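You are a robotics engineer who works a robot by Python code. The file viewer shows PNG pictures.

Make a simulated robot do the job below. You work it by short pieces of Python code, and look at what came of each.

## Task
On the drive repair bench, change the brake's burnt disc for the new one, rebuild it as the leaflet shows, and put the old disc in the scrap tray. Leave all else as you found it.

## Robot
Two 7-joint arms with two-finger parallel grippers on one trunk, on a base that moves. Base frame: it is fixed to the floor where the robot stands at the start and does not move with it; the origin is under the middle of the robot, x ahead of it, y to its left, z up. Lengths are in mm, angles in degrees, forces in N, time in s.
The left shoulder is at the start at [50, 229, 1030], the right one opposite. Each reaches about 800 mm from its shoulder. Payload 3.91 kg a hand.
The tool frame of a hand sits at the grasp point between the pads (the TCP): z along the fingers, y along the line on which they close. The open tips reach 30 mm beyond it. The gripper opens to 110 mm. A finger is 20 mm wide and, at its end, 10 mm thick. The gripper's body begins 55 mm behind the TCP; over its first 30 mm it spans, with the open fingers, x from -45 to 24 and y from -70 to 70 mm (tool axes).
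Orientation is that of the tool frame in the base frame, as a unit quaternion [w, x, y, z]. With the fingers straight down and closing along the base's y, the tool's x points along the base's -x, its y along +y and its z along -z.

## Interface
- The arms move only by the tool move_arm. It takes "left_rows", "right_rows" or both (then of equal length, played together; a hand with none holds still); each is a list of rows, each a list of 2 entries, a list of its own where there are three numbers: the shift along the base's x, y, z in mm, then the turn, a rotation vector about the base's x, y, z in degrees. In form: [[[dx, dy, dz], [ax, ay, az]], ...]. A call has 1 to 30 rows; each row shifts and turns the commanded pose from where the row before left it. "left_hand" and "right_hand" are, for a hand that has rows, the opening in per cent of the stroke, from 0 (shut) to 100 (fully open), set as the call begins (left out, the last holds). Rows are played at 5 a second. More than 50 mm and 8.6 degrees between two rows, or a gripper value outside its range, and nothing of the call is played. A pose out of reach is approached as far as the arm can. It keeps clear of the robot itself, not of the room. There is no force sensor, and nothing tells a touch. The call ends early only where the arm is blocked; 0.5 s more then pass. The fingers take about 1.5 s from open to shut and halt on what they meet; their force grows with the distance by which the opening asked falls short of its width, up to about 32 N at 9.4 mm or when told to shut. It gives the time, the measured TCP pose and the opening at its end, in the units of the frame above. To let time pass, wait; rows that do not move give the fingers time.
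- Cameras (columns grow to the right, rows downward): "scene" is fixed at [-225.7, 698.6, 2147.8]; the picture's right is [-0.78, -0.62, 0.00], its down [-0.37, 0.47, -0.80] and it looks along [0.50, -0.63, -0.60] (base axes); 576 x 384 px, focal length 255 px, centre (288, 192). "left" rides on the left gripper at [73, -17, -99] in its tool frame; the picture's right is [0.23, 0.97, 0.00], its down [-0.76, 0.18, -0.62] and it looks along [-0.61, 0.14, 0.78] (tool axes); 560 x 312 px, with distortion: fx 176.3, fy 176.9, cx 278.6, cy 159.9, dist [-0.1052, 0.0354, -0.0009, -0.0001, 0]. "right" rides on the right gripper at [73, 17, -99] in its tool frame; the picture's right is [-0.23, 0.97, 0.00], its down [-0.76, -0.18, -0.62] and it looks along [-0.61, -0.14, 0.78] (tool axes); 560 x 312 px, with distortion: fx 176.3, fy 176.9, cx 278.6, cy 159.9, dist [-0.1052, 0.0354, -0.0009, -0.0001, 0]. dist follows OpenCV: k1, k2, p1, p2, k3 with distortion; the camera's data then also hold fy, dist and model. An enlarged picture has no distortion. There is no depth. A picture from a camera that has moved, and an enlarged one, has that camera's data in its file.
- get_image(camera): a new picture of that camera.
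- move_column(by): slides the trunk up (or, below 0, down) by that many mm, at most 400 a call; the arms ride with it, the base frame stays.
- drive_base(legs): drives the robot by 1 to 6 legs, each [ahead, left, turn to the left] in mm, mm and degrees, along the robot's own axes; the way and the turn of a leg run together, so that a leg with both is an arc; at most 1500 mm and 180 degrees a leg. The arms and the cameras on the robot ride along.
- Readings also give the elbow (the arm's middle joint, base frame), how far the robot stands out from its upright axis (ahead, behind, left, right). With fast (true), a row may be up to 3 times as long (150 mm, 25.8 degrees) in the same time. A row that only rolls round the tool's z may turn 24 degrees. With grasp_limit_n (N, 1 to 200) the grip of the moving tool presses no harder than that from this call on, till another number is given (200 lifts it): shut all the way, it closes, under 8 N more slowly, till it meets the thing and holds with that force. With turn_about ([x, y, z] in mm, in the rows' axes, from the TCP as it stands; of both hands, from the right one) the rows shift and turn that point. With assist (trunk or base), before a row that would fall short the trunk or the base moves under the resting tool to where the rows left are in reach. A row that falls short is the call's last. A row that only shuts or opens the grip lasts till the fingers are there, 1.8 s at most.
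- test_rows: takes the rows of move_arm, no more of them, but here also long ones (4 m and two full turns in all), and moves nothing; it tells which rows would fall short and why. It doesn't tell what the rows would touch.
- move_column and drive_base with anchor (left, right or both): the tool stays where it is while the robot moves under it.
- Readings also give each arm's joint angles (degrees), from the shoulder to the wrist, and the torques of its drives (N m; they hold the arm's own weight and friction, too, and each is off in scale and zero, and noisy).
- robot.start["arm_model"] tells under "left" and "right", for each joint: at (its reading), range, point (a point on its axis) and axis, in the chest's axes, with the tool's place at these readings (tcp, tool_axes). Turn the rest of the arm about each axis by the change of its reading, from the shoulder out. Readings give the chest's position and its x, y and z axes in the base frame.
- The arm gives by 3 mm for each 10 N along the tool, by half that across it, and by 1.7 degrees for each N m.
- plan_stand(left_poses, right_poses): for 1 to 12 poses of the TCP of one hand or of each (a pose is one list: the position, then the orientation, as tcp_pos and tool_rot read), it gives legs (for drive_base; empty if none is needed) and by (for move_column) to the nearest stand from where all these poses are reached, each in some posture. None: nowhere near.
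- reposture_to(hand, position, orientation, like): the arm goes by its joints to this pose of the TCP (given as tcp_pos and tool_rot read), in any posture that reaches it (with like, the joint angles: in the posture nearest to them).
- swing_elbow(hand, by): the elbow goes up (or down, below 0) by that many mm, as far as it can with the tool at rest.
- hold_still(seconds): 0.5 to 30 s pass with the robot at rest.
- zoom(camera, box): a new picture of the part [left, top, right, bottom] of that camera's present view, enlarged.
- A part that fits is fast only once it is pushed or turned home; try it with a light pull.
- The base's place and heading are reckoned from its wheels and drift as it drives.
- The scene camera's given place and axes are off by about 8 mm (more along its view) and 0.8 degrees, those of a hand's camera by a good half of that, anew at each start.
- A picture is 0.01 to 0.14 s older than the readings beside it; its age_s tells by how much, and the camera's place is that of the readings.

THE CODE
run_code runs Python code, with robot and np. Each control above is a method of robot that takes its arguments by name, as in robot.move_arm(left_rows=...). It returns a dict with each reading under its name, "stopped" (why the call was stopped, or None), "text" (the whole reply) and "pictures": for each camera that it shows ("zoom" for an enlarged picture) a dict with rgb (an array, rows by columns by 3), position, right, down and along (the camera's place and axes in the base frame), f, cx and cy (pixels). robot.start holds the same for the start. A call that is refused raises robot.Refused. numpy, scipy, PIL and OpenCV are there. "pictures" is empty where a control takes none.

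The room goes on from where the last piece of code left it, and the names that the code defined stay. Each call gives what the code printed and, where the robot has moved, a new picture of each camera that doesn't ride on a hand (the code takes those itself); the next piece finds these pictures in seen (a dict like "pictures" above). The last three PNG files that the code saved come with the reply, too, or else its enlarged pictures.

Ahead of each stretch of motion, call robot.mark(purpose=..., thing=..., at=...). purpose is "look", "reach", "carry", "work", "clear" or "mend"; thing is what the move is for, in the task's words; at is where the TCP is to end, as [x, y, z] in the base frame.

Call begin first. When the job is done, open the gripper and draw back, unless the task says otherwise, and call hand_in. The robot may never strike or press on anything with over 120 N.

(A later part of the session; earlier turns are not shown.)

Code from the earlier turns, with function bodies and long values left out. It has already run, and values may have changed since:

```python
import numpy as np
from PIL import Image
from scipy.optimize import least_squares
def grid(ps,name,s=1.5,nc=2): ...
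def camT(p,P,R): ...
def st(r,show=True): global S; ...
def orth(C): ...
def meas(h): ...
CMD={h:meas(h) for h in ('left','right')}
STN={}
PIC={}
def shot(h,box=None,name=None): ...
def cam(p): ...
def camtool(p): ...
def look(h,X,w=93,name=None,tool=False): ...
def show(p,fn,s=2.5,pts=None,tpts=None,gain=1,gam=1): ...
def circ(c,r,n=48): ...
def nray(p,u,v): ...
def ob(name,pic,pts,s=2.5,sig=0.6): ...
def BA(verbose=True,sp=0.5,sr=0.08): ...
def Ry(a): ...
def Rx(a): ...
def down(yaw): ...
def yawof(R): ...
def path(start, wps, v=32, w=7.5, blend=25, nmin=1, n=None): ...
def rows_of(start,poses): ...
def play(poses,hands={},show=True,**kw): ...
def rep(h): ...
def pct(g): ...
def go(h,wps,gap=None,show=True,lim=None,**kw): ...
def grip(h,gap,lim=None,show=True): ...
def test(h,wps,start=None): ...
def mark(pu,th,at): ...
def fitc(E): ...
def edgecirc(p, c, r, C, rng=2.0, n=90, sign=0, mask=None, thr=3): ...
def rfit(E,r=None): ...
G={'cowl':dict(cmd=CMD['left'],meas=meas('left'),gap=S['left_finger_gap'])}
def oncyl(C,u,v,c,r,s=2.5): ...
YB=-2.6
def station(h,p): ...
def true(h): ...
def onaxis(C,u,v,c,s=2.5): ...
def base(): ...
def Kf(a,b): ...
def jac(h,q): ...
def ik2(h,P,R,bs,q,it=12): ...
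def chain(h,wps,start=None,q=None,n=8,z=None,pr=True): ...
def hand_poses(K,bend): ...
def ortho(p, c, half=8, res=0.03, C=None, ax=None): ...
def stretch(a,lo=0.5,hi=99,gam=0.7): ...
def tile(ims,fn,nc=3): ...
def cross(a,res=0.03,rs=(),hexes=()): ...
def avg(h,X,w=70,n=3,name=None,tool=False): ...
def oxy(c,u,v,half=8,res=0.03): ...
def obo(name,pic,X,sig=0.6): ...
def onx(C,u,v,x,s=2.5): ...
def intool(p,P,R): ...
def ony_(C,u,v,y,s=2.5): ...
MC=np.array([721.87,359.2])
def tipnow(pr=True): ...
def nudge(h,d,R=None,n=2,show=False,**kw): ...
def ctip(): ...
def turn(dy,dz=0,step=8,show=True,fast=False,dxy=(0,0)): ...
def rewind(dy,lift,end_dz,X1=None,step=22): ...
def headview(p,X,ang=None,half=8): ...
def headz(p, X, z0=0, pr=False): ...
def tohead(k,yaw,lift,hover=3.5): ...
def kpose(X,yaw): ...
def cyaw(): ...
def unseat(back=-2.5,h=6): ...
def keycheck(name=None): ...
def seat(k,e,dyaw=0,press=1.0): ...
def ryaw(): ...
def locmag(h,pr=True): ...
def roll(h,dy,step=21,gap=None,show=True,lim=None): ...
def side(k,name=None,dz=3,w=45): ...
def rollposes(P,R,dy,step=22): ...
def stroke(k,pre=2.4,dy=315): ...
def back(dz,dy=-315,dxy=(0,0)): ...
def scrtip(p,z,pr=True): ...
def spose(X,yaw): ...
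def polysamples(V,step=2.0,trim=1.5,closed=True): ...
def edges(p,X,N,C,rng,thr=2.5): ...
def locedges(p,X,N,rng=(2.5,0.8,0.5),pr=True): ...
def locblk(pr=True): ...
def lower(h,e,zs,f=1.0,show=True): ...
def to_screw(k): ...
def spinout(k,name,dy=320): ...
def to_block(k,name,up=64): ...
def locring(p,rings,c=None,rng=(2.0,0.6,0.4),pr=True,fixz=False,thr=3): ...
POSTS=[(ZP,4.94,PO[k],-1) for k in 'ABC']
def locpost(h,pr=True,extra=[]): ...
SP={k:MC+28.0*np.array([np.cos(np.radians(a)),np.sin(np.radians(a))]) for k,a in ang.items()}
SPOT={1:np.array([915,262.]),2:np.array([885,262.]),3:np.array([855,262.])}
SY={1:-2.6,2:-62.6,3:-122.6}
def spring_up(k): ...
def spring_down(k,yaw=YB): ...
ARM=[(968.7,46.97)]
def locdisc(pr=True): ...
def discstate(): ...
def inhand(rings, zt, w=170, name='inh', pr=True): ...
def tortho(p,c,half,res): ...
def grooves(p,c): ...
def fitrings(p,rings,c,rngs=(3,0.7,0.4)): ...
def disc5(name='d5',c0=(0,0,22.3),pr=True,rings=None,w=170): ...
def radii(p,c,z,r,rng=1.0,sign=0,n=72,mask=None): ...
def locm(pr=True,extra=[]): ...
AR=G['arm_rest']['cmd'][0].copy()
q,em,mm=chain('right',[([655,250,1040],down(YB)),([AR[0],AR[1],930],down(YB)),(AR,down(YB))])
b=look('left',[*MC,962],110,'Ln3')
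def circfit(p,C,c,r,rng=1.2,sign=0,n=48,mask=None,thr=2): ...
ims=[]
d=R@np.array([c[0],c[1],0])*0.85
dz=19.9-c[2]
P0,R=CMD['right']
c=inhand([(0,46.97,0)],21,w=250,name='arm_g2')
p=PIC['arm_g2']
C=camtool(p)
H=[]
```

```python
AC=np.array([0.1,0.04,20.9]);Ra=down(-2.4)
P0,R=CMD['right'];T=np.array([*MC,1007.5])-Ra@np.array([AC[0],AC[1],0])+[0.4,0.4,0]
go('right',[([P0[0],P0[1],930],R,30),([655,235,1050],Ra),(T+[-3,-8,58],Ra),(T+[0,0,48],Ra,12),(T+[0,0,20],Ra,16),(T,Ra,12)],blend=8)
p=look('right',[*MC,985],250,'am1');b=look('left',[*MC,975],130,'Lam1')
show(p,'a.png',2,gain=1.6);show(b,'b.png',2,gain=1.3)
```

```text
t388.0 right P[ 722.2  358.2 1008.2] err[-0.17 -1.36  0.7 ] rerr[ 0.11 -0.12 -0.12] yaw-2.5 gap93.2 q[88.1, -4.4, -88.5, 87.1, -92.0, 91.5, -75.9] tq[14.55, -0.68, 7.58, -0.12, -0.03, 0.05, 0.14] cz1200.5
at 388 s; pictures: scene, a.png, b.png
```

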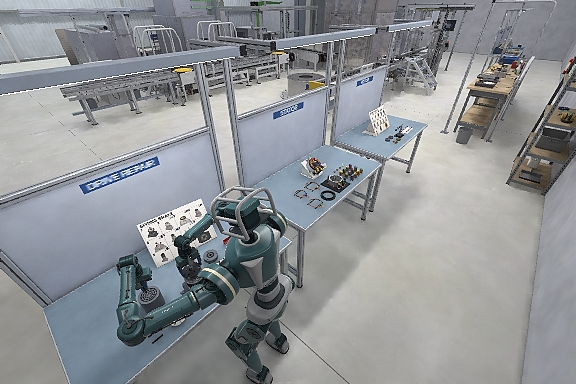

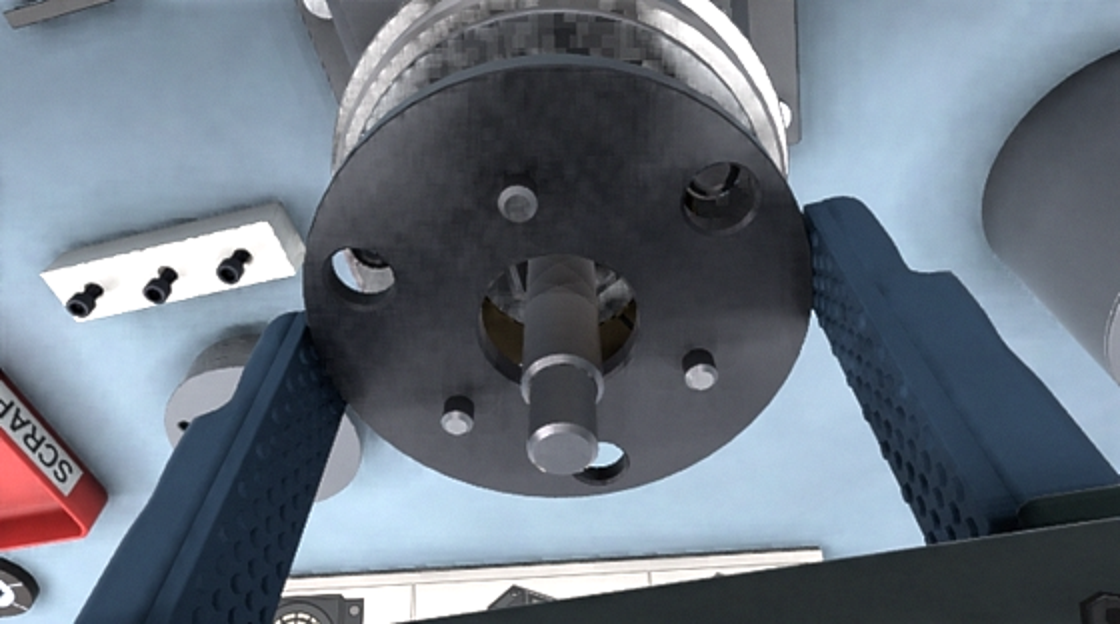

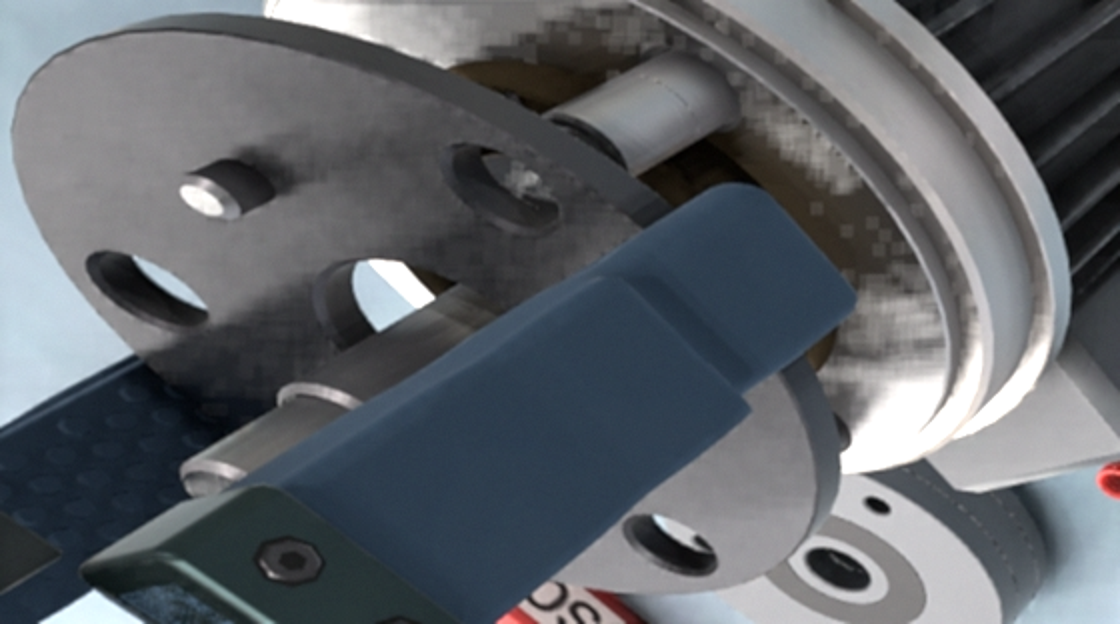

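```python
def locmulti(items,rng=(1.5,0.6,0.4),pr=True,thr=3,zw=0.05):
    s=STN[items[0][0]['key']];s.setdefault('Pb',s['P'].copy());s.setdefault('Rb',s['R'])
    for rg in rng:
        D=[]
        for p,rings in items:
            C=cam(p);o=C['position']
            for ring in rings:
                z,r,cc,sg=ring[:4];mk=ring[4] if len(ring)>4 else None
                E=edgecirc(p,[cc[0],cc[1],z],r,C,rg,n=120 if r>10 else 48,thr=thr,sign=sg,mask=mk)
                if len(E): D.append(np.c_[E-o,np.full(len(E),z),np.full(len(E),r),np.tile(cc[:2],(len(E),1))])
        D=np.vstack(D)
        def f(x):
            oo=o+x;X=oo+D[:,:3]*((D[:,3]-oo[2])/D[:,2])[:,None];return np.r_[np.linalg.norm(X[:,:2]-D[:,5:7],axis=1)-D[:,4],x[2]*zw]
        so=least_squares(f,np.zeros(3),loss='cauchy',f_scale=0.08 if rg<1 else 0.3);s['Pb']=s['Pb']+so.x
    if pr: print('loc',p['h'],'true-cmd',s['Pb']-s['cmd'][0],'true-read',s['Pb']-s['P'],'n',len(D),'med',round(np.median(np.abs(so.fun)),3))
    return s['Pb'],s['Rb']
ps_=look('right',[*MC,1016],70,'sh');pr_=look('right',[MC[0]-42,MC[1],954.6],150,'rim')
SHT=[(1022.3,4.5,MC,0)]
Pb,Rb=locmulti([(ps_,SHT),(pr_,[(954.6,47,MC,0,lambda a:125<a<235)])])
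e=Pb+Rb@AC-[*MC,0];print('arm err',e,yawof(Rb))
Image.fromarray(np.hstack([cross(np.clip(ortho(ps_,[*MC,1022.3],10,0.04)*1.5,0,255).astype(np.uint8),0.04,rs=(4.5,)),cross(np.clip(ortho(ps_,[*MC,1008],10,0.04)*1.5,0,255).astype(np.uint8),0.04,rs=(6,7.5))])).save('a.png')
show(pr_,'b.png',2,pts=circ([*MC,954.6],47,120) if False else [[MC[0]+47*np.cos(t),MC[1]+47*np.sin(t),954.6] for t in np.radians(np.arange(90,271,4))])
# left view check
pl=PIC['Lam1'];Pl,Rl=locmulti([(pl,[(954.6,47,MC,0,lambda a:40<a<150)]),(pl,SHT)],zw=0.5)
Xa=Pb+Rb@AC
show(pl,'c.png',2,gain=1.3,pts=[[Xa[0]+47*np.cos(t),Xa[1]+47*np.sin(t),Xa[2]] for t in np.radians(np.arange(0,360,4))]+[[MC[0]+47*np.cos(t),MC[1]+47*np.sin(t),954.6] for t in np.radians(np.arange(0,360,4))]+[[POSTS[1][2][0]+4.94*np.cos(t),POSTS[1][2][1]+4.94*np.sin(t),976.45] for t in np.radians(np.arange(0,360,20))])
```

```text
loc right true-cmd [ 0.1  -0.98  0.78] true-read [-0.11 -0.13  0.03] n 74 med 0.08
arm err [  0.52  -0.54 987.39] -2.511054667001139
loc left true-cmd [1.2  1.87 0.1 ] true-read [0.37 0.7  0.49] n 39 med 0.071
at 388 s; pictures: a.png, b.png, c.png
```

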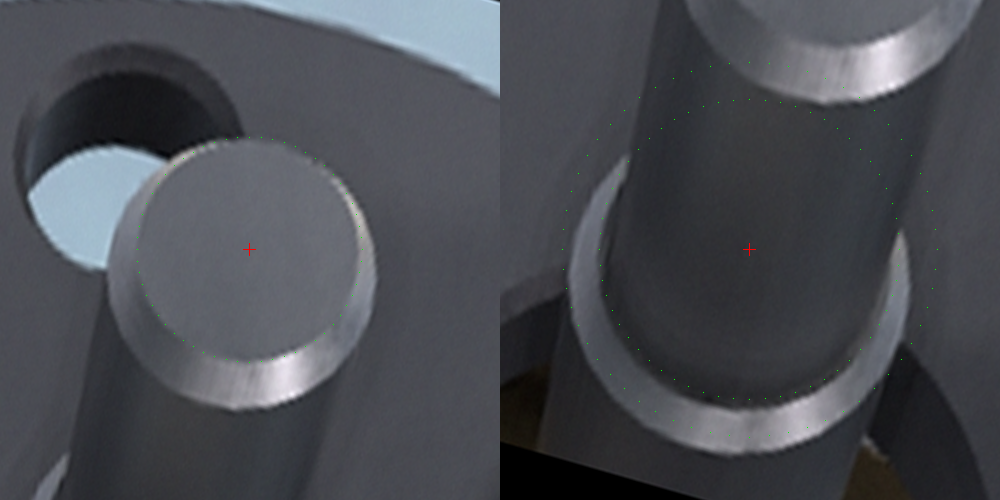

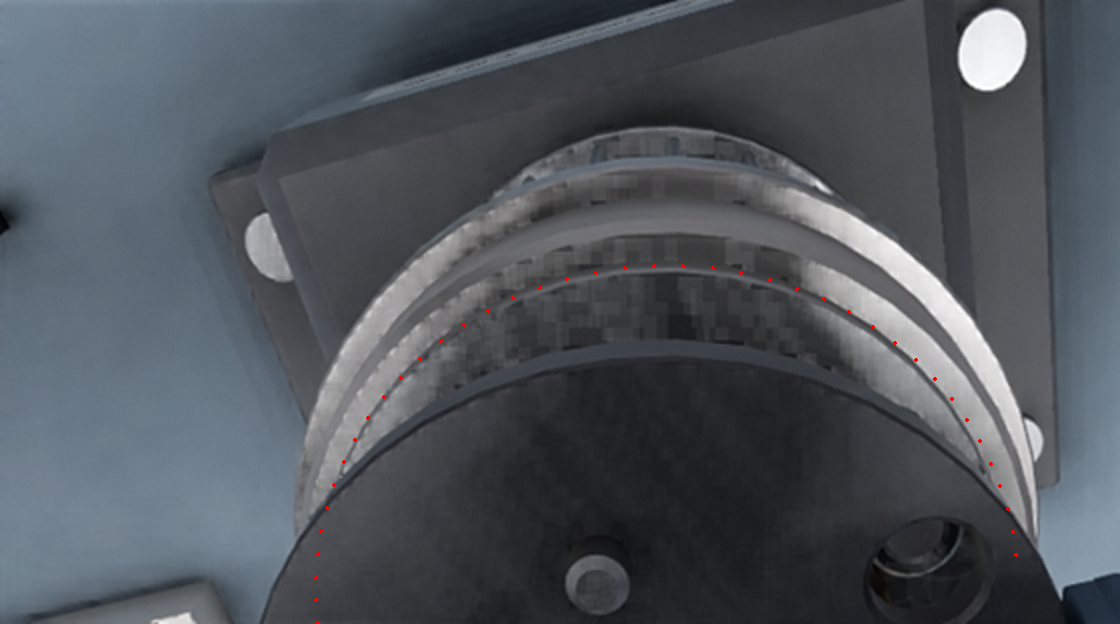

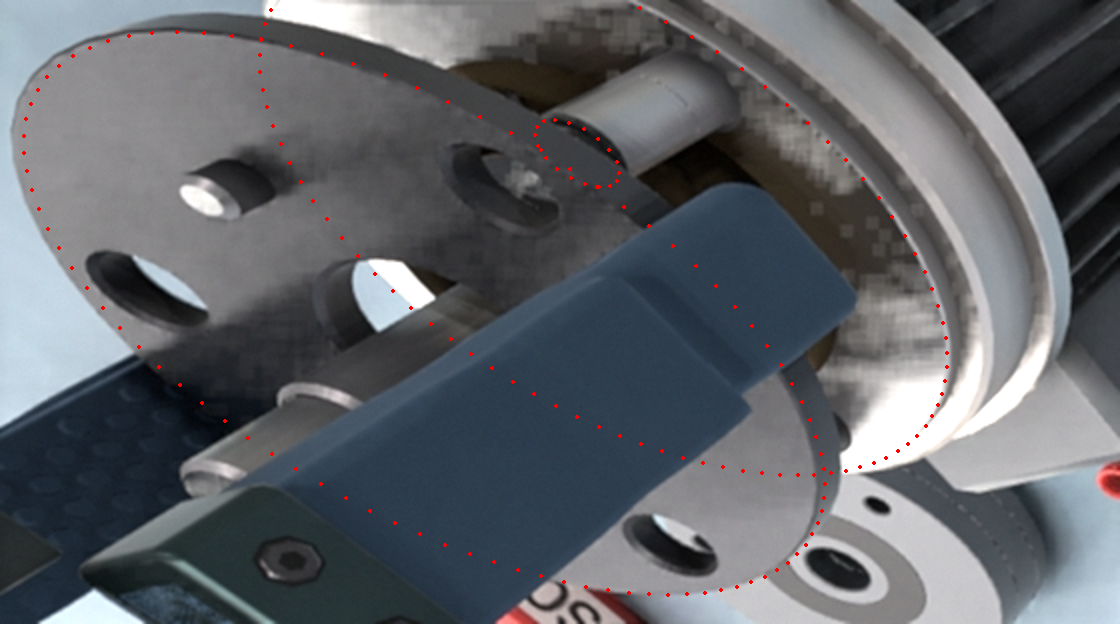

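```python
q=PIC['Ln3'];print(q['key'],pl['key'])
s=STN[q['key']];s['Pb']=s['P'].copy()
Pl,Rl=locmulti([(q,POSTS+SHT)],rng=(1.5,0.8,0.5),zw=0.05)
if pl['key']!=q['key']: STN[pl['key']]['Pb']=Pl;STN[pl['key']]['Rb']=Rl
def ringpts(c,z,r,st=4): return [[c[0]+r*np.cos(t),c[1]+r*np.sin(t),z] for t in np.radians(np.arange(0,360,st))]
show(q,'a.png',2,pts=sum([ringpts(r_[2],976.45,4.94,20) for r_ in POSTS],[])+ringpts(MC,1022.3,4.5,20)+ringpts(MC,954.6,47)+ringpts(MC,962.7,30))
show(pl,'c.png',2,gain=1.3,pts=ringpts(Xa,Xa[2],47)+ringpts(MC,954.6,47)+ringpts(POSTS[1][2],976.45,4.94,20))
print(circfit(pl,cam(pl),Xa,47,1.5,n=120))
```

```text
('left', 179) ('left', 188)
loc left true-cmd [ 0.85 -0.12 -1.22] true-read [0.46 0.16 0.18] n 185 med 0.058
(array([722.16, 357.45, 987.39]), np.float64(47.12972779304934), 48, np.float64(0.06975994448771061))
at 388 s; pictures: a.png, c.png
```

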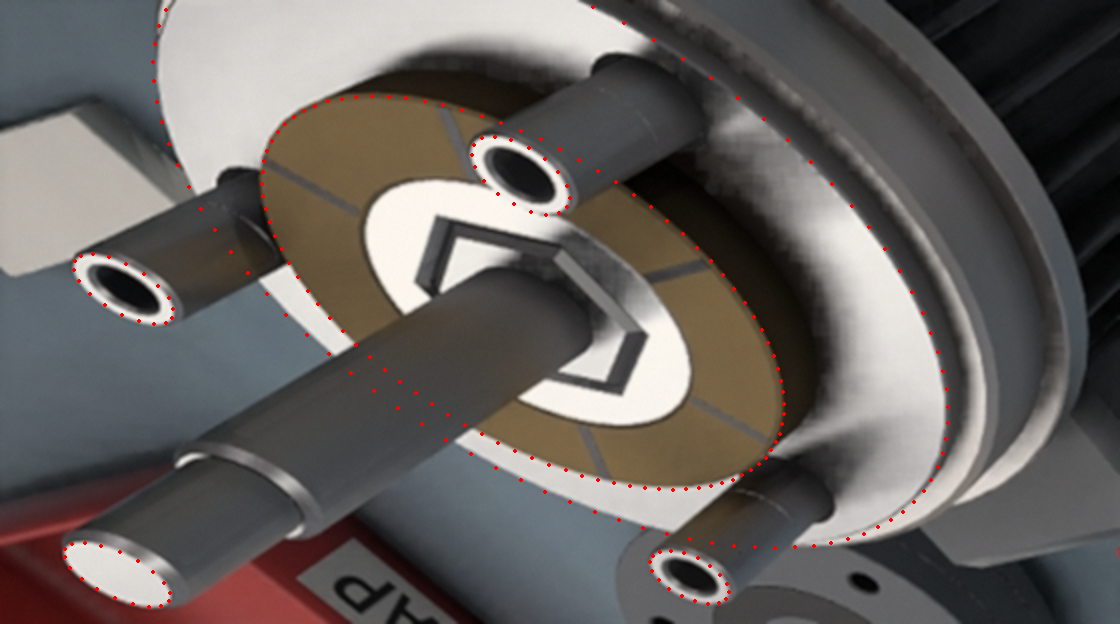

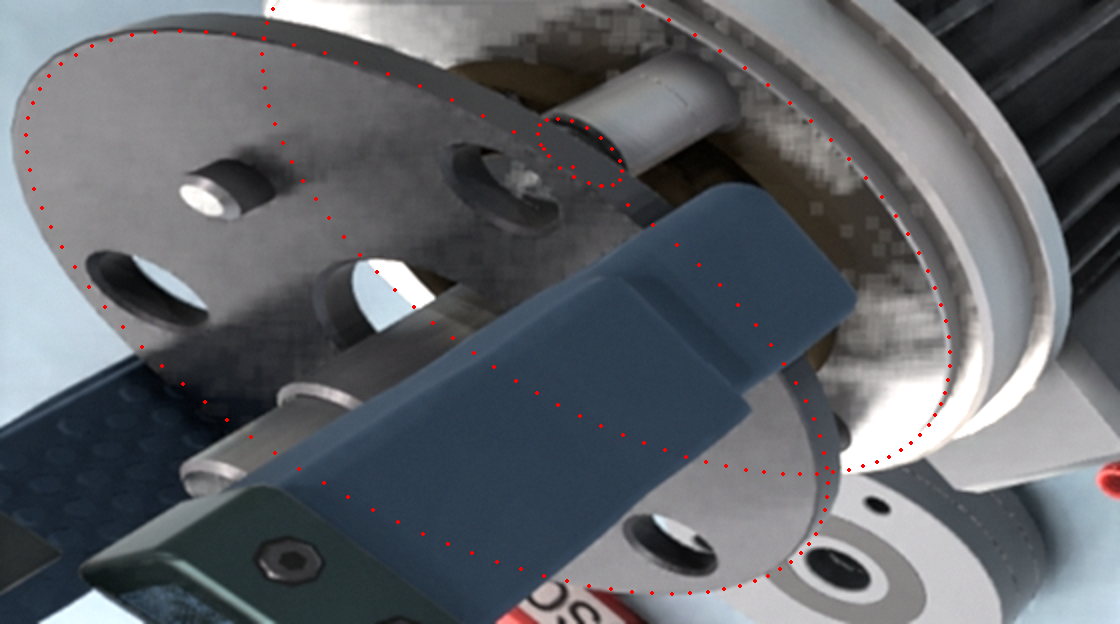

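```python
P0,R=CMD['right'];R=down(-2.6)
mark('carry','armature plate',[*MC,990])
play({'right':[(P0+np.array([-0.2,0.45,0])+[0,0,z],R) for z in (-1.5,-4,-6,-8,-10)]})
def locsh(pr=True,extra=[]):
    ps_=look('right',[*MC,1016],80,'sh');pr_=look('right',[MC[0]-42,MC[1],954.6],170,'rim')
    return locmulti([(ps_,SHT),(pr_,[(954.6,47,MC,0,lambda a:125<a<235)]+extra)],pr=pr)
Pb,Rb=locsh();x=disc5('am2',AC,rings=[(0,46.97,0)],w=250);print('arm',Pb+Rb@AC-[*MC,0])
b=look('left',[*MC,975],130,'Lam2')
grid([PIC['am2'],b],'a.png',1.6,2)
```

```text
t389.3 right P[722.3 358.5 998.5] err[ 0.13 -1.51  1.  ] rerr[0.   0.   0.08] yaw-2.5 gap93.2 q[87.2, -4.5, -89.4, 86.8, -92.8, 90.6, -76.0] tq[13.96, -0.24, 7.31, 0.1, -0.21, 0.06, 0.07] cz1200.5
loc right true-cmd [ 0.46 -1.12  1.22] true-read [ 0.41 -0.14  0.56] n 73 med 0.046
disc5 [ 1.14  0.44 20.91  0.52 -1.12] 90 0.064 hex -6.61
arm [  0.67  -0.26 977.82]
at 389 s; pictures: scene, a.png
```

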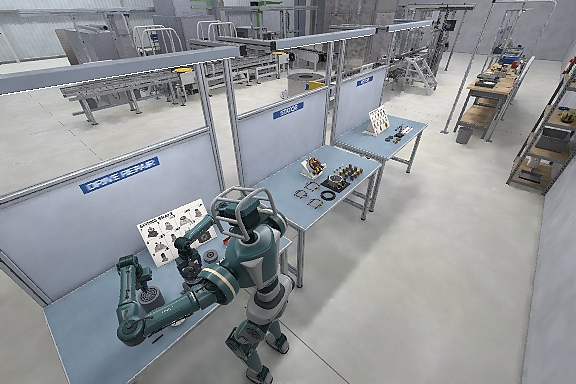

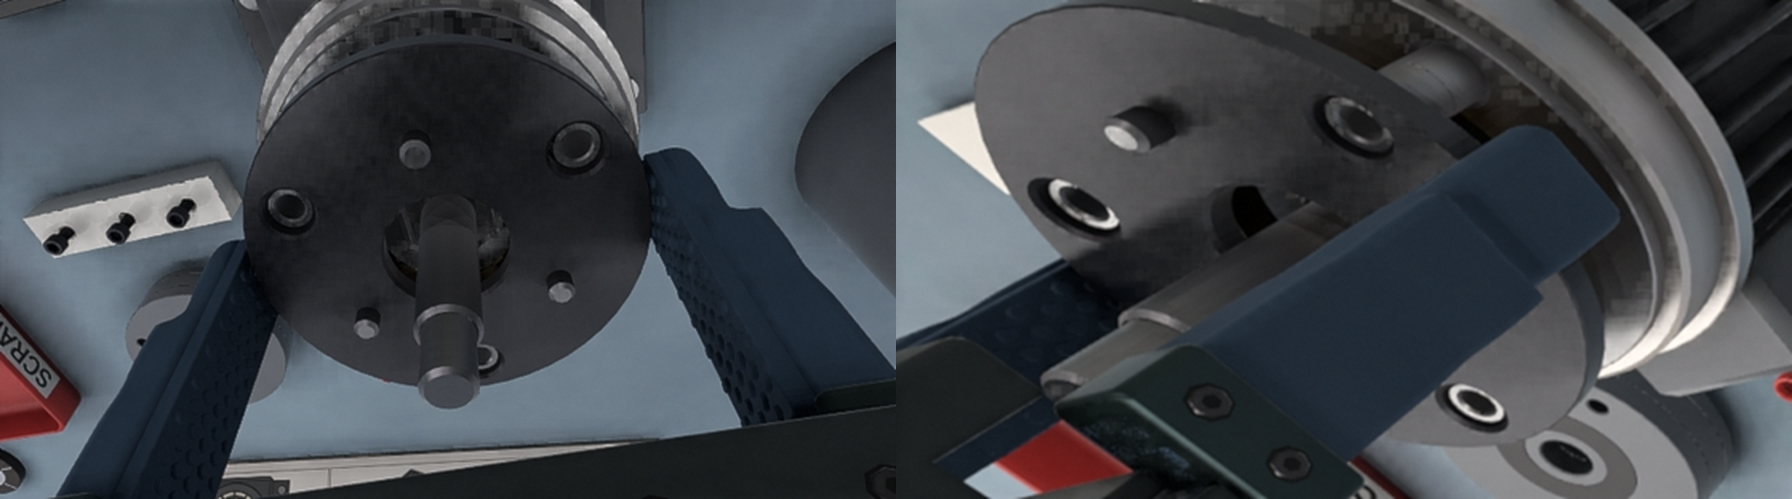

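```python
P0,R=CMD['right']
mark('work','armature plate',[*MC,989.6])
play({'right':[(P0+np.array([-0.2,0.1,0])+[0,0,z],R) for z in (-2,-5,-8,-10.5,-12.5,-13.2)]})
Pb,Rb=locpost('right',extra=ARM);print('arm',Pb+Rb@AC-[*MC,0])
b=look('left',[*MC,968],110,'Lam3')
show(b,'b.png',2,gain=1.3,pts=ringpts(MC,968.7,47)+sum([ringpts(r_[2],976.45,4.94,20) for r_ in POSTS],[]))
grid([PIC['post'],PIC['arm_grip']],'a.png',1.6,2)
```

```text
t390.6 right P[722.5 359.4 989.3] err[ 0.53 -0.71  5.  ] rerr[-0.   -0.11  0.08] yaw-2.5 gap93.2 q[86.4, -4.6, -90.3, 86.5, -93.7, 89.7, -76.2] tq[11.43, -1.61, 4.85, -0.36, -0.19, -0.24, 0.07] cz1200.7
loc right true-cmd [ 0.12 -1.    5.2 ] true-read [-0.13 -0.49  0.25] n 122 med 0.069
arm [  0.16  -0.03 968.6 ]
at 391 s; pictures: scene, b.png, a.png
```

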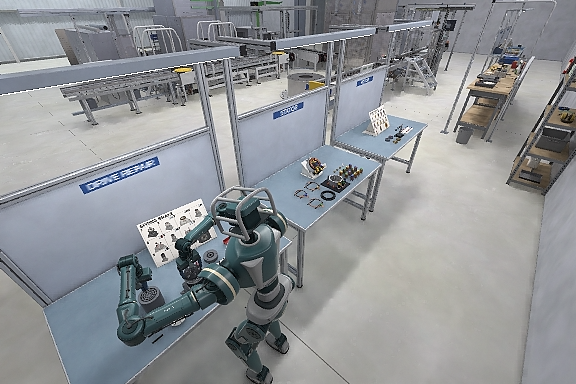

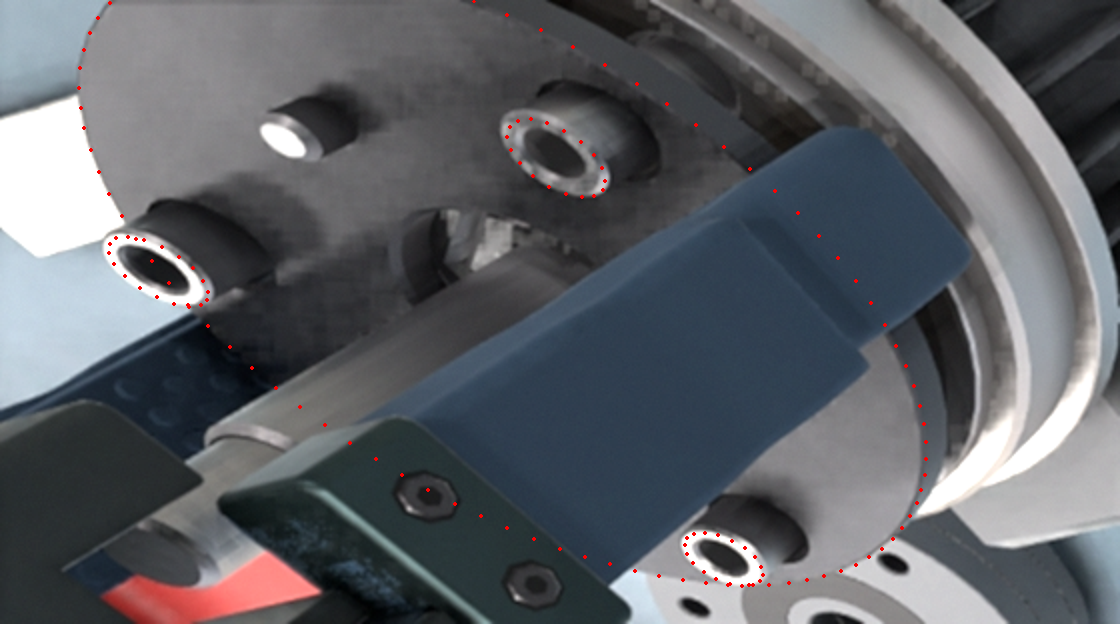

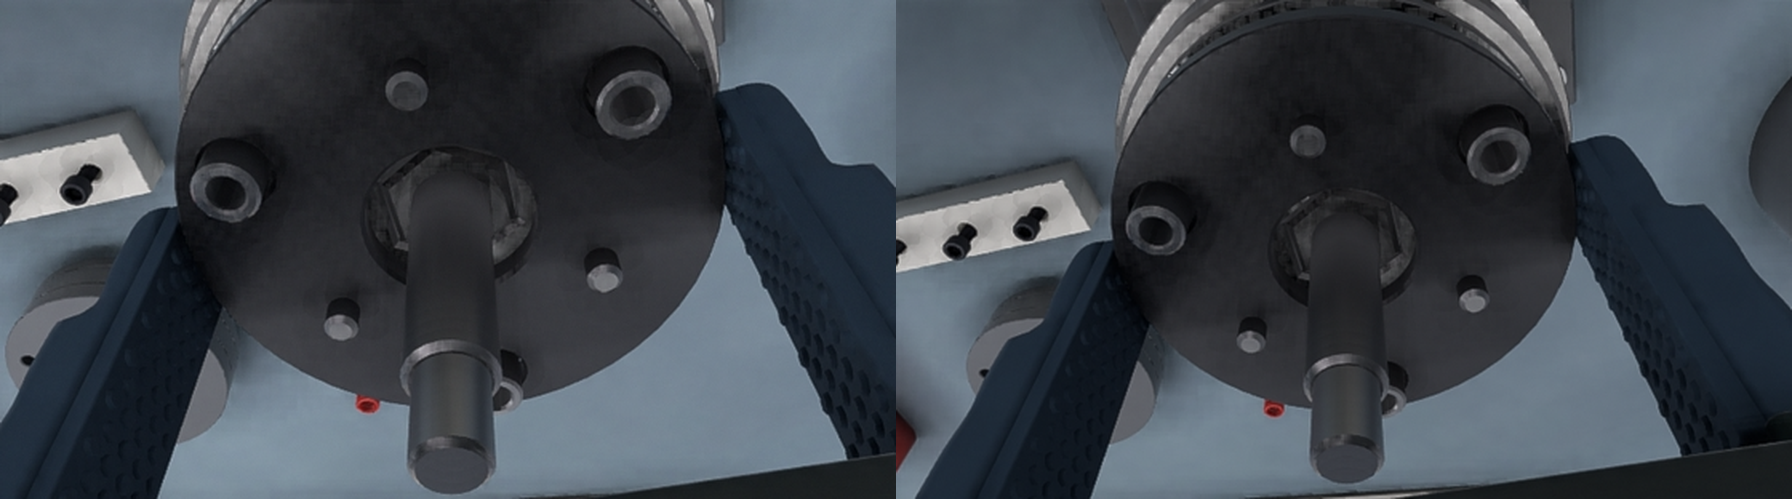

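```python
print(SP,SY,SPOT)
print({k:G[k] for k in G if str(k).startswith('sp')})
grid([PIC[k] for k in ('sp1_grip','sp1_up','spot1','spot3')],'a.png',1.6,2)
```

```text
{1: array([693.9 , 360.47]), 2: array([734.76, 334.34]), 3: array([736.96, 382.79])} {1: -2.6, 2: -62.6, 3: -122.6} {1: array([915., 262.]), 2: array([885., 262.]), 3: array([855., 262.])}
{}
at 391 s; pictures: a.png
```

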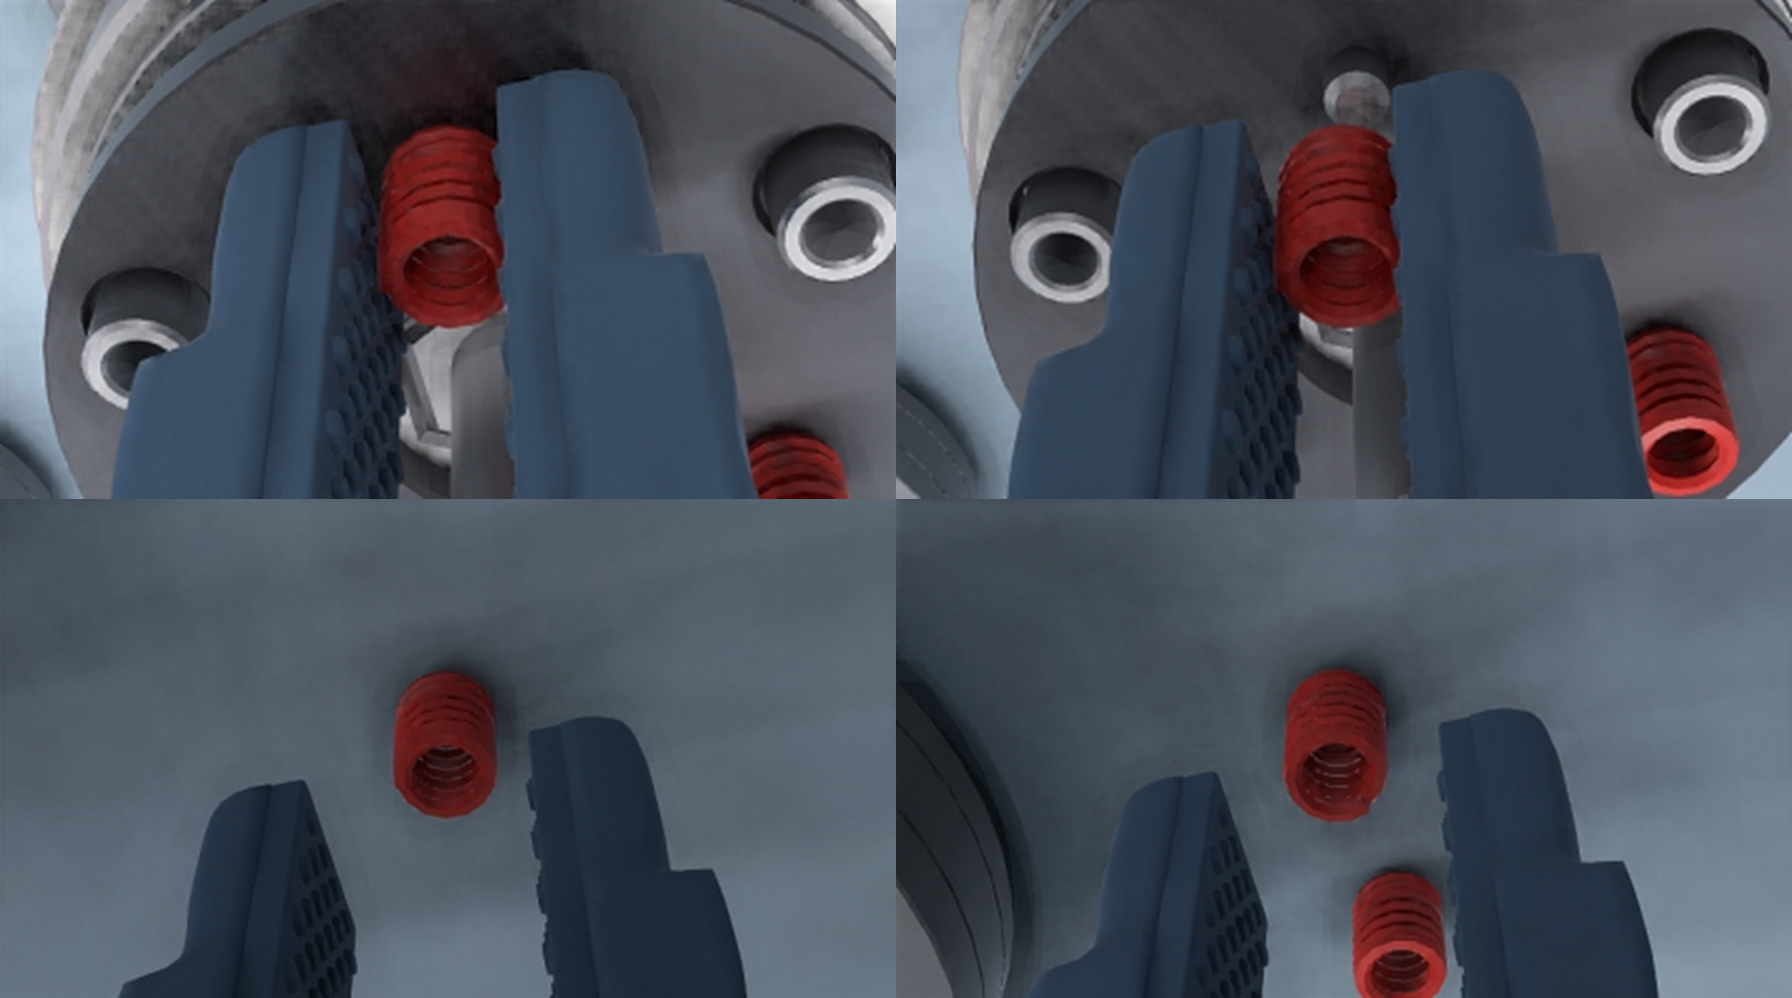

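```python
def redimg(p):
    q=dict(p);a=p['rgb'].astype(np.float32);r=np.clip(a[...,0]-(a[...,1]+a[...,2])/2,-10,45);q['rgb']=np.repeat(r[...,None],3,2)*3;return q
SH,SRad=15.5,5.6
def sprfit(p,c0,zw=0.3,y0=None,pr=True,rng=3.0):
    q=redimg(p);C=camtool(p);o=C['position'];c=np.array(c0,float)
    for rg in (rng,1.0,0.6):
        a0=np.degrees(np.arctan2(o[1]-c[1],o[0]-c[0]));D=[]
        for dz,aa in ((SH,a0),(0,a0+180)):
            E=edgecirc(q,c+[0,0,dz],SRad,C,rg,n=72,sign=-1,thr=6,mask=lambda a:abs((a-aa+180)%360-180)<70)
            if len(E): D.append(np.c_[E-o,np.full(len(E),dz)])
        D=np.vstack(D)
        def f(x):
            X=o+D[:,:3]*((x[2]+D[:,3]-o[2])/D[:,2])[:,None]
            return np.r_[np.linalg.norm(X[:,:2]-x[:2],axis=1)-SRad,zw*(x[2]-c0[2]),0 if y0 is None else 3*(x[1]-y0)]
        so=least_squares(f,c,loss='soft_l1',f_scale=0.15);c=so.x
    if pr: print('spring top in tool',c,len(D),'med',round(np.median(so.fun[:-2]),3),round(np.median(np.abs(so.fun[:-2])),3))
    return c
def sprpts(c): return ringpts(c,c[2],SRad,20)+ringpts(c,c[2]+SH,SRad,20)
for nm,zt in (('sp1_grip',19.8),('sp1_up',19.8),('spot1',41),('spot3',41)):
    sprfit(PIC[nm],[0,0,zt],zw=3);sprfit(PIC[nm],[0,0,zt],zw=0.01)
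P0,R=CMD['right']
mark('clear','armature plate',P0+[0,0,78])
play({'right':[(P0+[0,0,z],R) for z in (2,3.5)]},show=False)
P0,R=CMD['right']
play({'right':[(P0,R),(P0,R)]+path((P0,R),[(P0+[0,0,76],R,24)])},{'right':pct(103)},show=False)
X=SPOT[3]
mark('reach','spring',[*X,836.5])
go('right',[([800,290,1050],down(YB)),([X[0]-4,X[1],940],down(YB)),([*X,868],down(YB)),([*X,856],down(YB),14)],gap=21,v=34,blend=12)
p=look('right',[0,0,44],93,'s3',tool=True);P,R=meas('right')
c=sprfit(p,[0,0,P[2]-816.7],zw=3);show(p,'a.png',2,tpts=sprpts(c),gain=1.5)
```

```text
spring top in tool [-1.07 -0.11 19.84] 51 med -0.101 0.101
spring top in tool [-1.87 -0.32 21.09] 51 med -0.004 0.049
spring top in tool [-1.05 -0.08 19.84] 51 med -0.113 0.114
spring top in tool [-1.92 -0.32 21.2 ] 51 med -0.004 0.056
spring top in tool [ 0.25  1.06 41.13] 54 med -0.327 0.327
spring top in tool [-2.55  0.46 46.27] 56 med 0.004 0.062
spring top in tool [-0.29 -1.53 40.99] 56 med 0.025 0.07
spring top in tool [-0.07 -1.46 40.57] 56 med 0.0 0.068
t395.7 right P[855.  262.8 855.8] err[ 0.   0.8 -0.2] rerr[ 0.    0.11 -0.15] yaw-2.7 gap21.1 q[74.4, 9.5, -96.1, 73.0, -102.4, 77.5, -101.5] tq[15.47, -1.6, 6.12, 0.75, -0.14, -0.08, 0.11] cz1200.5
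spring top in tool [ 1.88 -0.81 39.11] 54 med -0.041 0.058
at 396 s; pictures: scene, a.png
```

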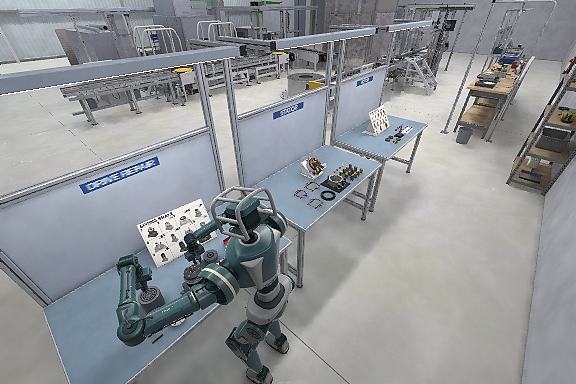

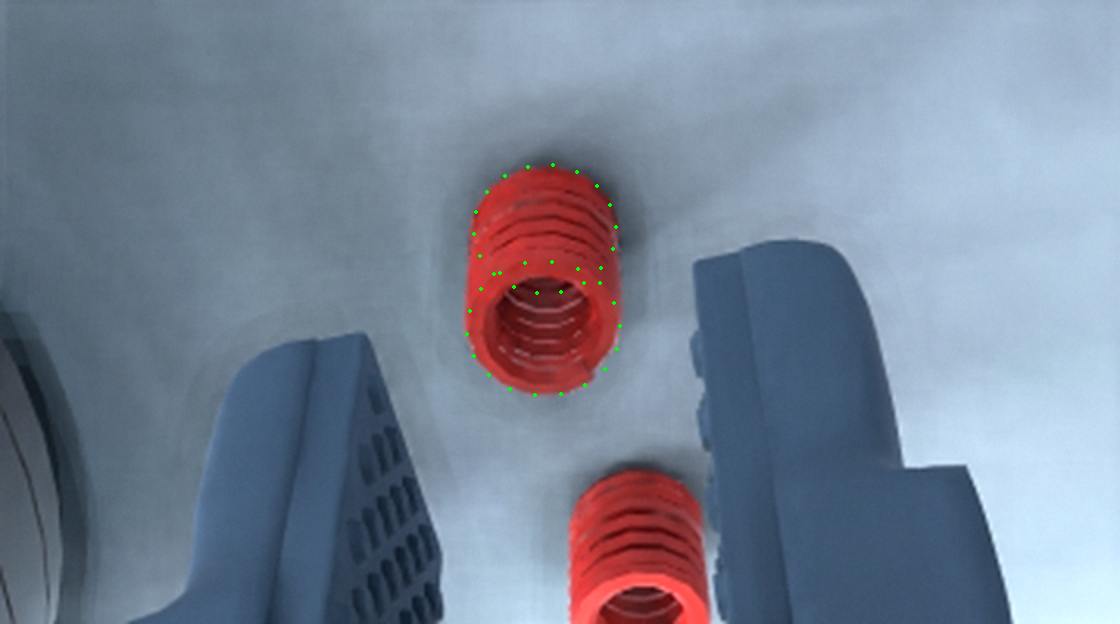

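```python
def spr_grip(c,zt=19.8):
    P0,R=CMD['right'];d=R@np.array([c[0],c[1],0])*0.8;dz=zt-c[2]
    mark('reach','spring',P0+d+[0,0,dz])
    play({'right':[(P0+d*f+[0,0,dz*g],R) for f,g in ((0.7,0.2),(1,0.55),(1,0.85),(1,1))]},show=False)
    grip('right',0,lim=12)
    p=avg('right',[0,0,26],75,2,'sg',tool=True)
    c1=sprfit(p,[0,0,zt],zw=0.02);c2=sprfit(p,[0,0,zt],zw=0.02,y0=0);return p,c1,c2
p,c1,c2=spr_grip(np.array([1.6,-0.9,39.6]))
print(meas('right')[0][2]-816.7)
show(p,'a.png',2,tpts=sprpts(c2),gain=1.5)
```

```text
t398.0 right P[854.4 260.4 837.6] err[ 0.71 -0.94  1.4 ] rerr[ 0.12  0.11 -0.26] yaw-2.9 gap11.5 q[72.6, 9.1, -97.1, 71.7, -103.6, 75.5, -101.8] tq[15.16, -1.94, 5.76, 0.94, -0.13, 0.02, 0.09] cz1200.5
spring top in tool [-1.    0.24 19.76] 47 med 0.003 0.043
spring top in tool [-1.24  0.12 20.16] 48 med 0.023 0.051
20.899999999999977
at 398 s; pictures: scene, a.png
```

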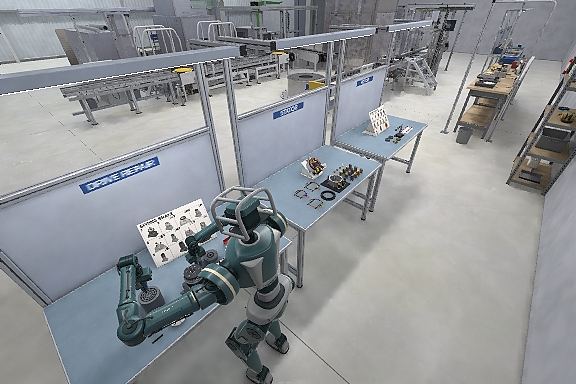

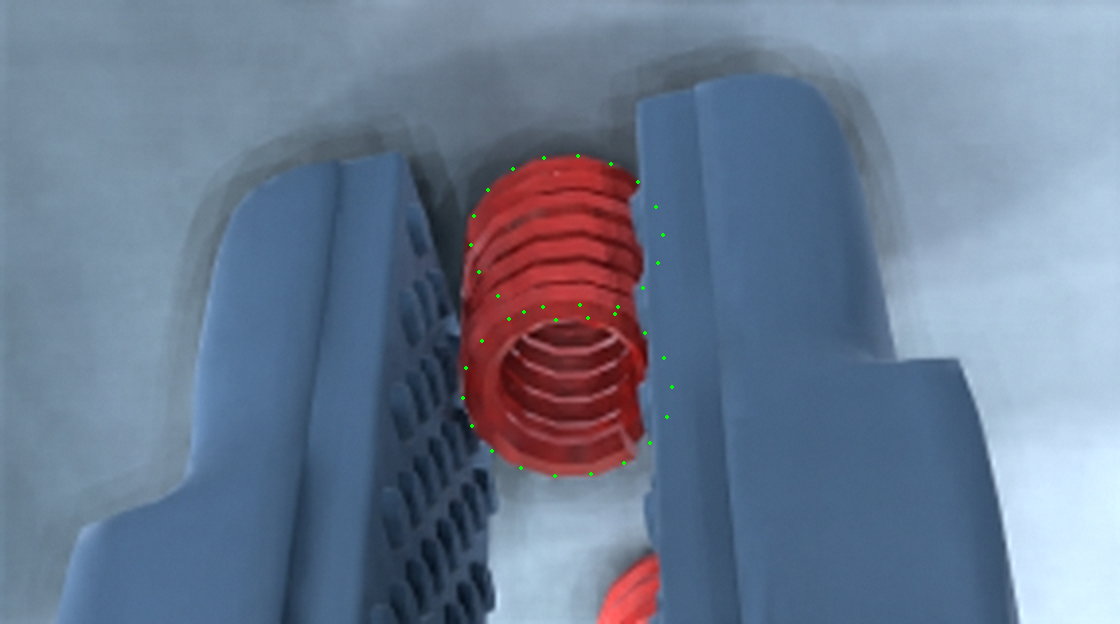

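```python
SC_=np.array([-1.25,0.05,20.2])
pp=PIC['post'];pl=look('left',[*MC,972],100,'Lpeg');locmulti([(pl,POSTS+SHT+[(968.7,47,MC,0)])],rng=(1.2,0.7,0.4))
ims=[];ZG=974.9
for k in (1,2,3):
    ims.append(np.vstack([cross(np.clip(ortho(x,[*SP[k],ZG],6,0.03)*g,0,255).astype(np.uint8),0.03,rs=(2.2,)) for x,g in ((pp,1.8),(pl,1.0))]))
Image.fromarray(np.hstack(ims)).save('a.png')
```

```text
loc left true-cmd [1.08 1.41 0.14] true-read [0.31 0.34 0.39] n 233 med 0.06
at 398 s; pictures: a.png
```

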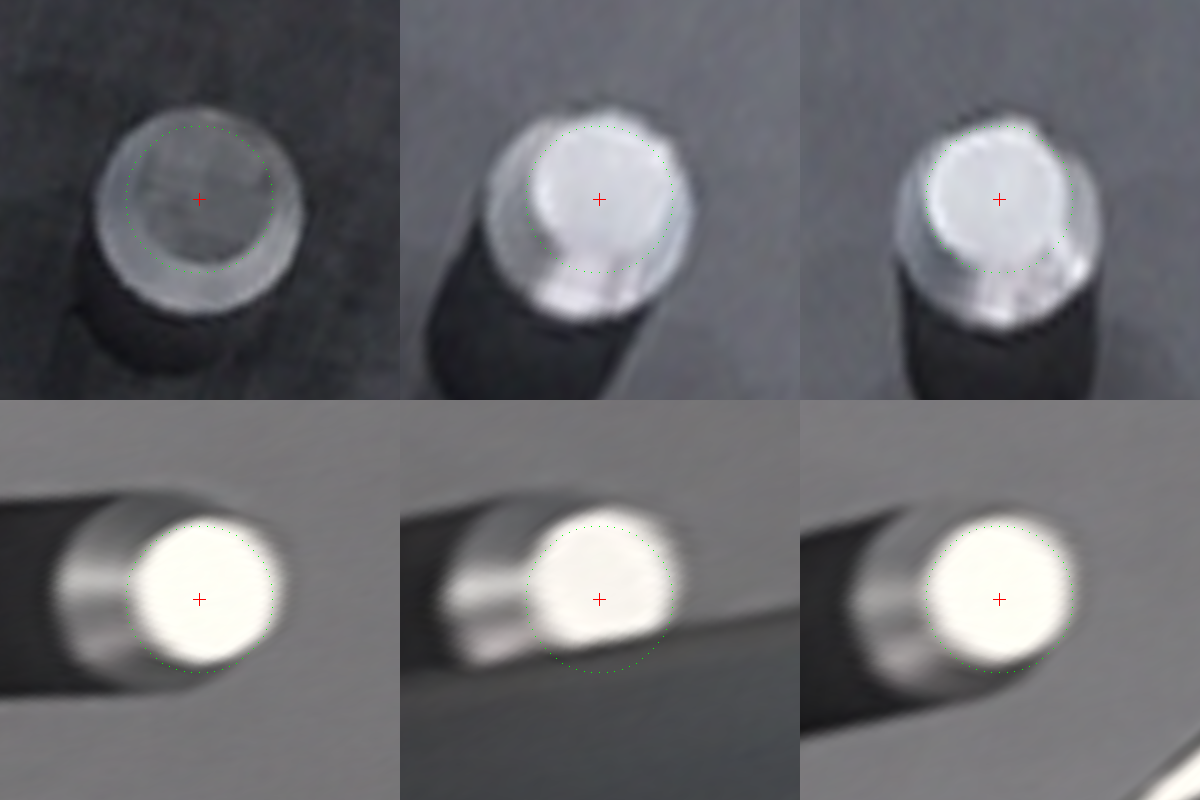

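```python
PG={1:SP[1]+[0.25,-0.2],2:SP[2]+[0.42,-0.2],3:SP[3]+[0.3,0.05]}
SY={1:-2.6,2:-75,3:-122.6}
def spr_carry(k,sc,hover=4):
    P0,R0_=CMD['right'];y0=cyaw() if False else yawof(R0_);y=SY[k];R=down(y)
    T=np.array([*PG[k],ZG+hover])-R@(sc+[0,0,SH])+[-0.1,1.0,-1.2]
    mark('carry','spring',T+[0,0,-hover-6])
    go('right',[(P0+[0,0,20],None,12),(P0+[-4,0,100],None),(np.array([800,290,1052.]),down((y0+y)/2)),(np.array([T[0]+8,T[1]-4,1072.]),R),(np.array([T[0],T[1],1052.]),R,20),(T+[0,0,10],R,16),(T,R,7)],v=36,blend=10)
def spr_err(k,sc):
    Pb,Rb=locpost('right',extra=ARM);e=Pb+Rb@(sc+[0,0,SH])-[*PG[k],968.7];print('spring foot - peg base',e)
    return e
spr_carry(1,SC_)
p=avg('right',[0,0,28],75,2,'sh1',tool=True);c2=sprfit(p,SC_,zw=1)
e=spr_err(1,c2)
b=look('left',[*PG[1],978],60,'Ls1')
show(PIC['post'],'a.png',2,gain=1.5,pts=sum([ringpts(r_[2],976.45,4.94,20) for r_ in POSTS],[])+ringpts(PG[1],968.7,3.15,20));show(b,'b.png',2)
```

```text
t401.7 right P[ 692.9  360.4 1014.2] err[ 0.1  -0.88  0.8 ] rerr[ 0.12  0.11 -0.26] yaw-2.9 gap11.4 q[89.2, -5.7, -88.6, 91.0, -90.7, 91.4, -70.4] tq[12.64, -1.05, 6.51, -0.38, -0.17, -0.05, 0.12] cz1200.5
spring top in tool [-0.84  0.23 19.52] 48 med 0.047 0.063
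loc right true-cmd [-0.92 -1.34  1.7 ] true-read [-0.02 -0.67  0.34] n 120 med 0.067
spring foot - peg base [-1.5  -0.1  11.38]
at 402 s; pictures: scene, a.png, b.png
```

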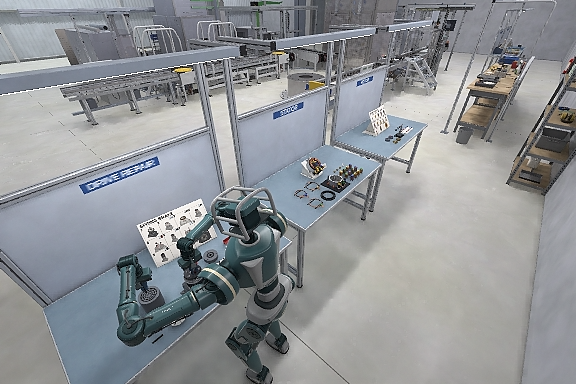

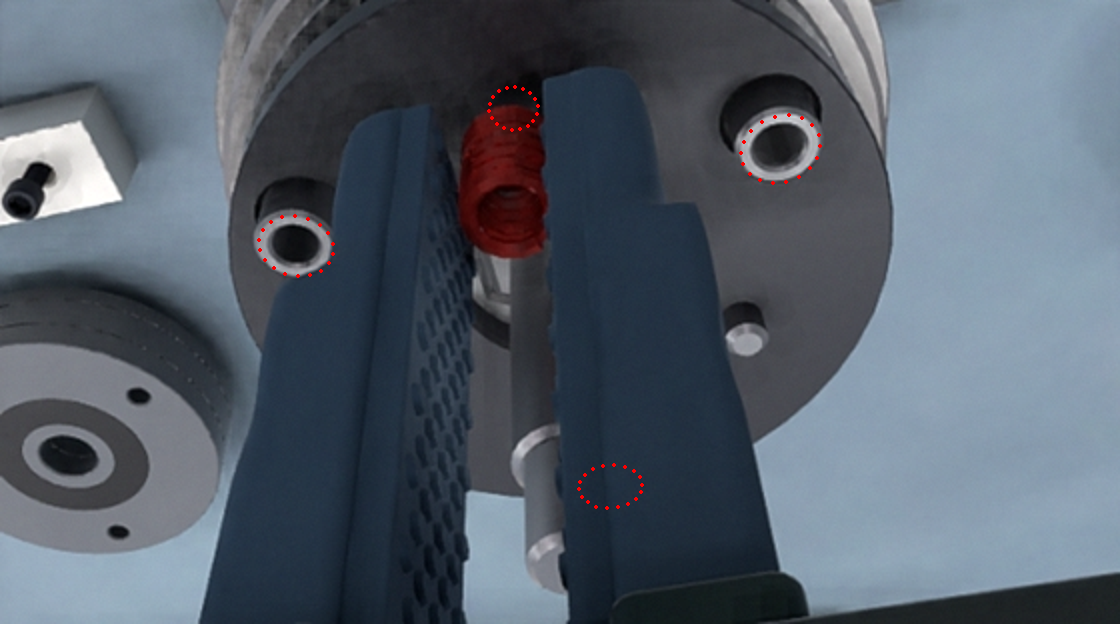

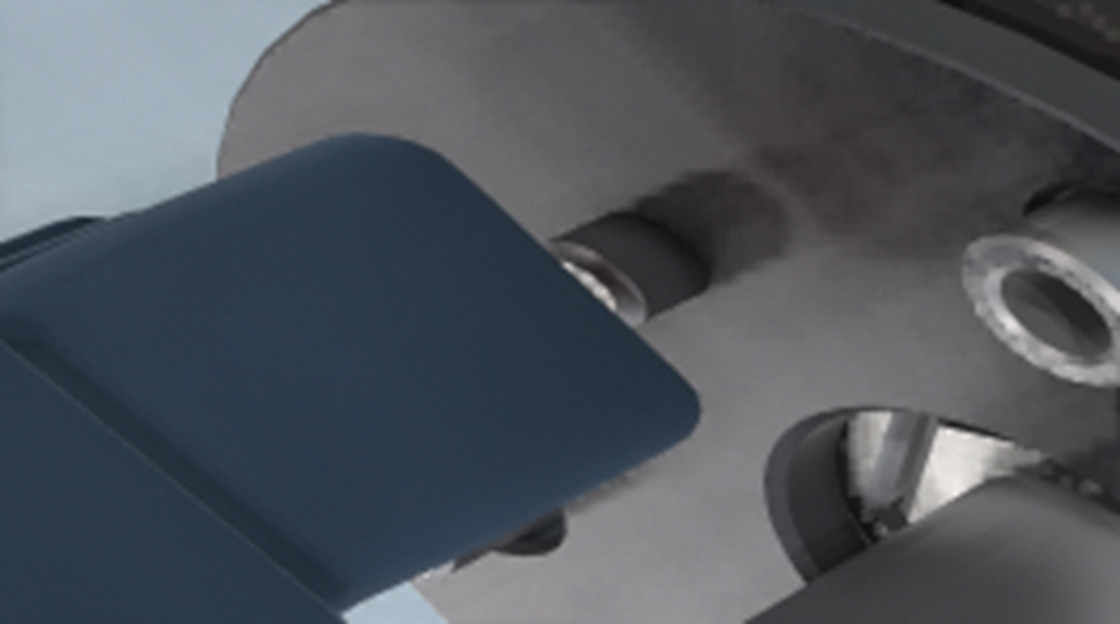

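```python
SC_=np.array([-1.1,0.1,20.0])
e=spr_err(1,SC_)
P0,R=CMD['right'];d=-0.8*np.array([e[0],e[1],0]);dz=7.3-e[2]
play({'right':[(P0+d+[0,0,dz*g],R) for g in (0.4,1)]},show=False)
e=spr_err(1,SC_)
assert np.linalg.norm(e[:2])<1.0
P0,R=CMD['right'];d=-0.6*np.array([e[0],e[1],0]);dz=-e[2]-0.6
play({'right':[(P0+d+[0,0,dz*g],R) for g in (0.15,0.4,0.7,0.92,1)]})
p=avg('right',[0,0,28],75,2,'sh2',tool=True);c2=sprfit(p,SC_,zw=1)
e=spr_err(1,SC_)
grid([PIC['sh1'],p],'a.png',1.6,2)
```

```text
loc right true-cmd [-0.38 -1.17  1.38] true-read [ 0.52 -0.51  0.02] n 115 med 0.075
spring foot - peg base [-0.71 -0.09 10.58]
loc right true-cmd [-0.07 -1.12  1.35] true-read [0.02 0.38 0.55] n 127 med 0.077
spring foot - peg base [0.19 0.07 7.28]
t403.7 right P[ 694.3  359.1 1005.2] err[ 1.05 -2.21  2.95] rerr[ 0.11 -0.   -0.26] yaw-2.9 gap11.4 q[88.4, -5.8, -89.5, 90.7, -91.6, 90.6, -70.7] tq[10.9, -1.03, 5.15, -0.51, -0.2, -0.12, 0.09] cz1200.6
spring top in tool [-0.81  0.25 19.46] 48 med 0.052 0.079
loc right true-cmd [-0.27 -0.85  3.54] true-read [-0.26  0.49  0.66] n 125 med 0.081
spring foot - peg base [-0.07  0.3   1.59]
at 404 s; pictures: scene, a.png
```

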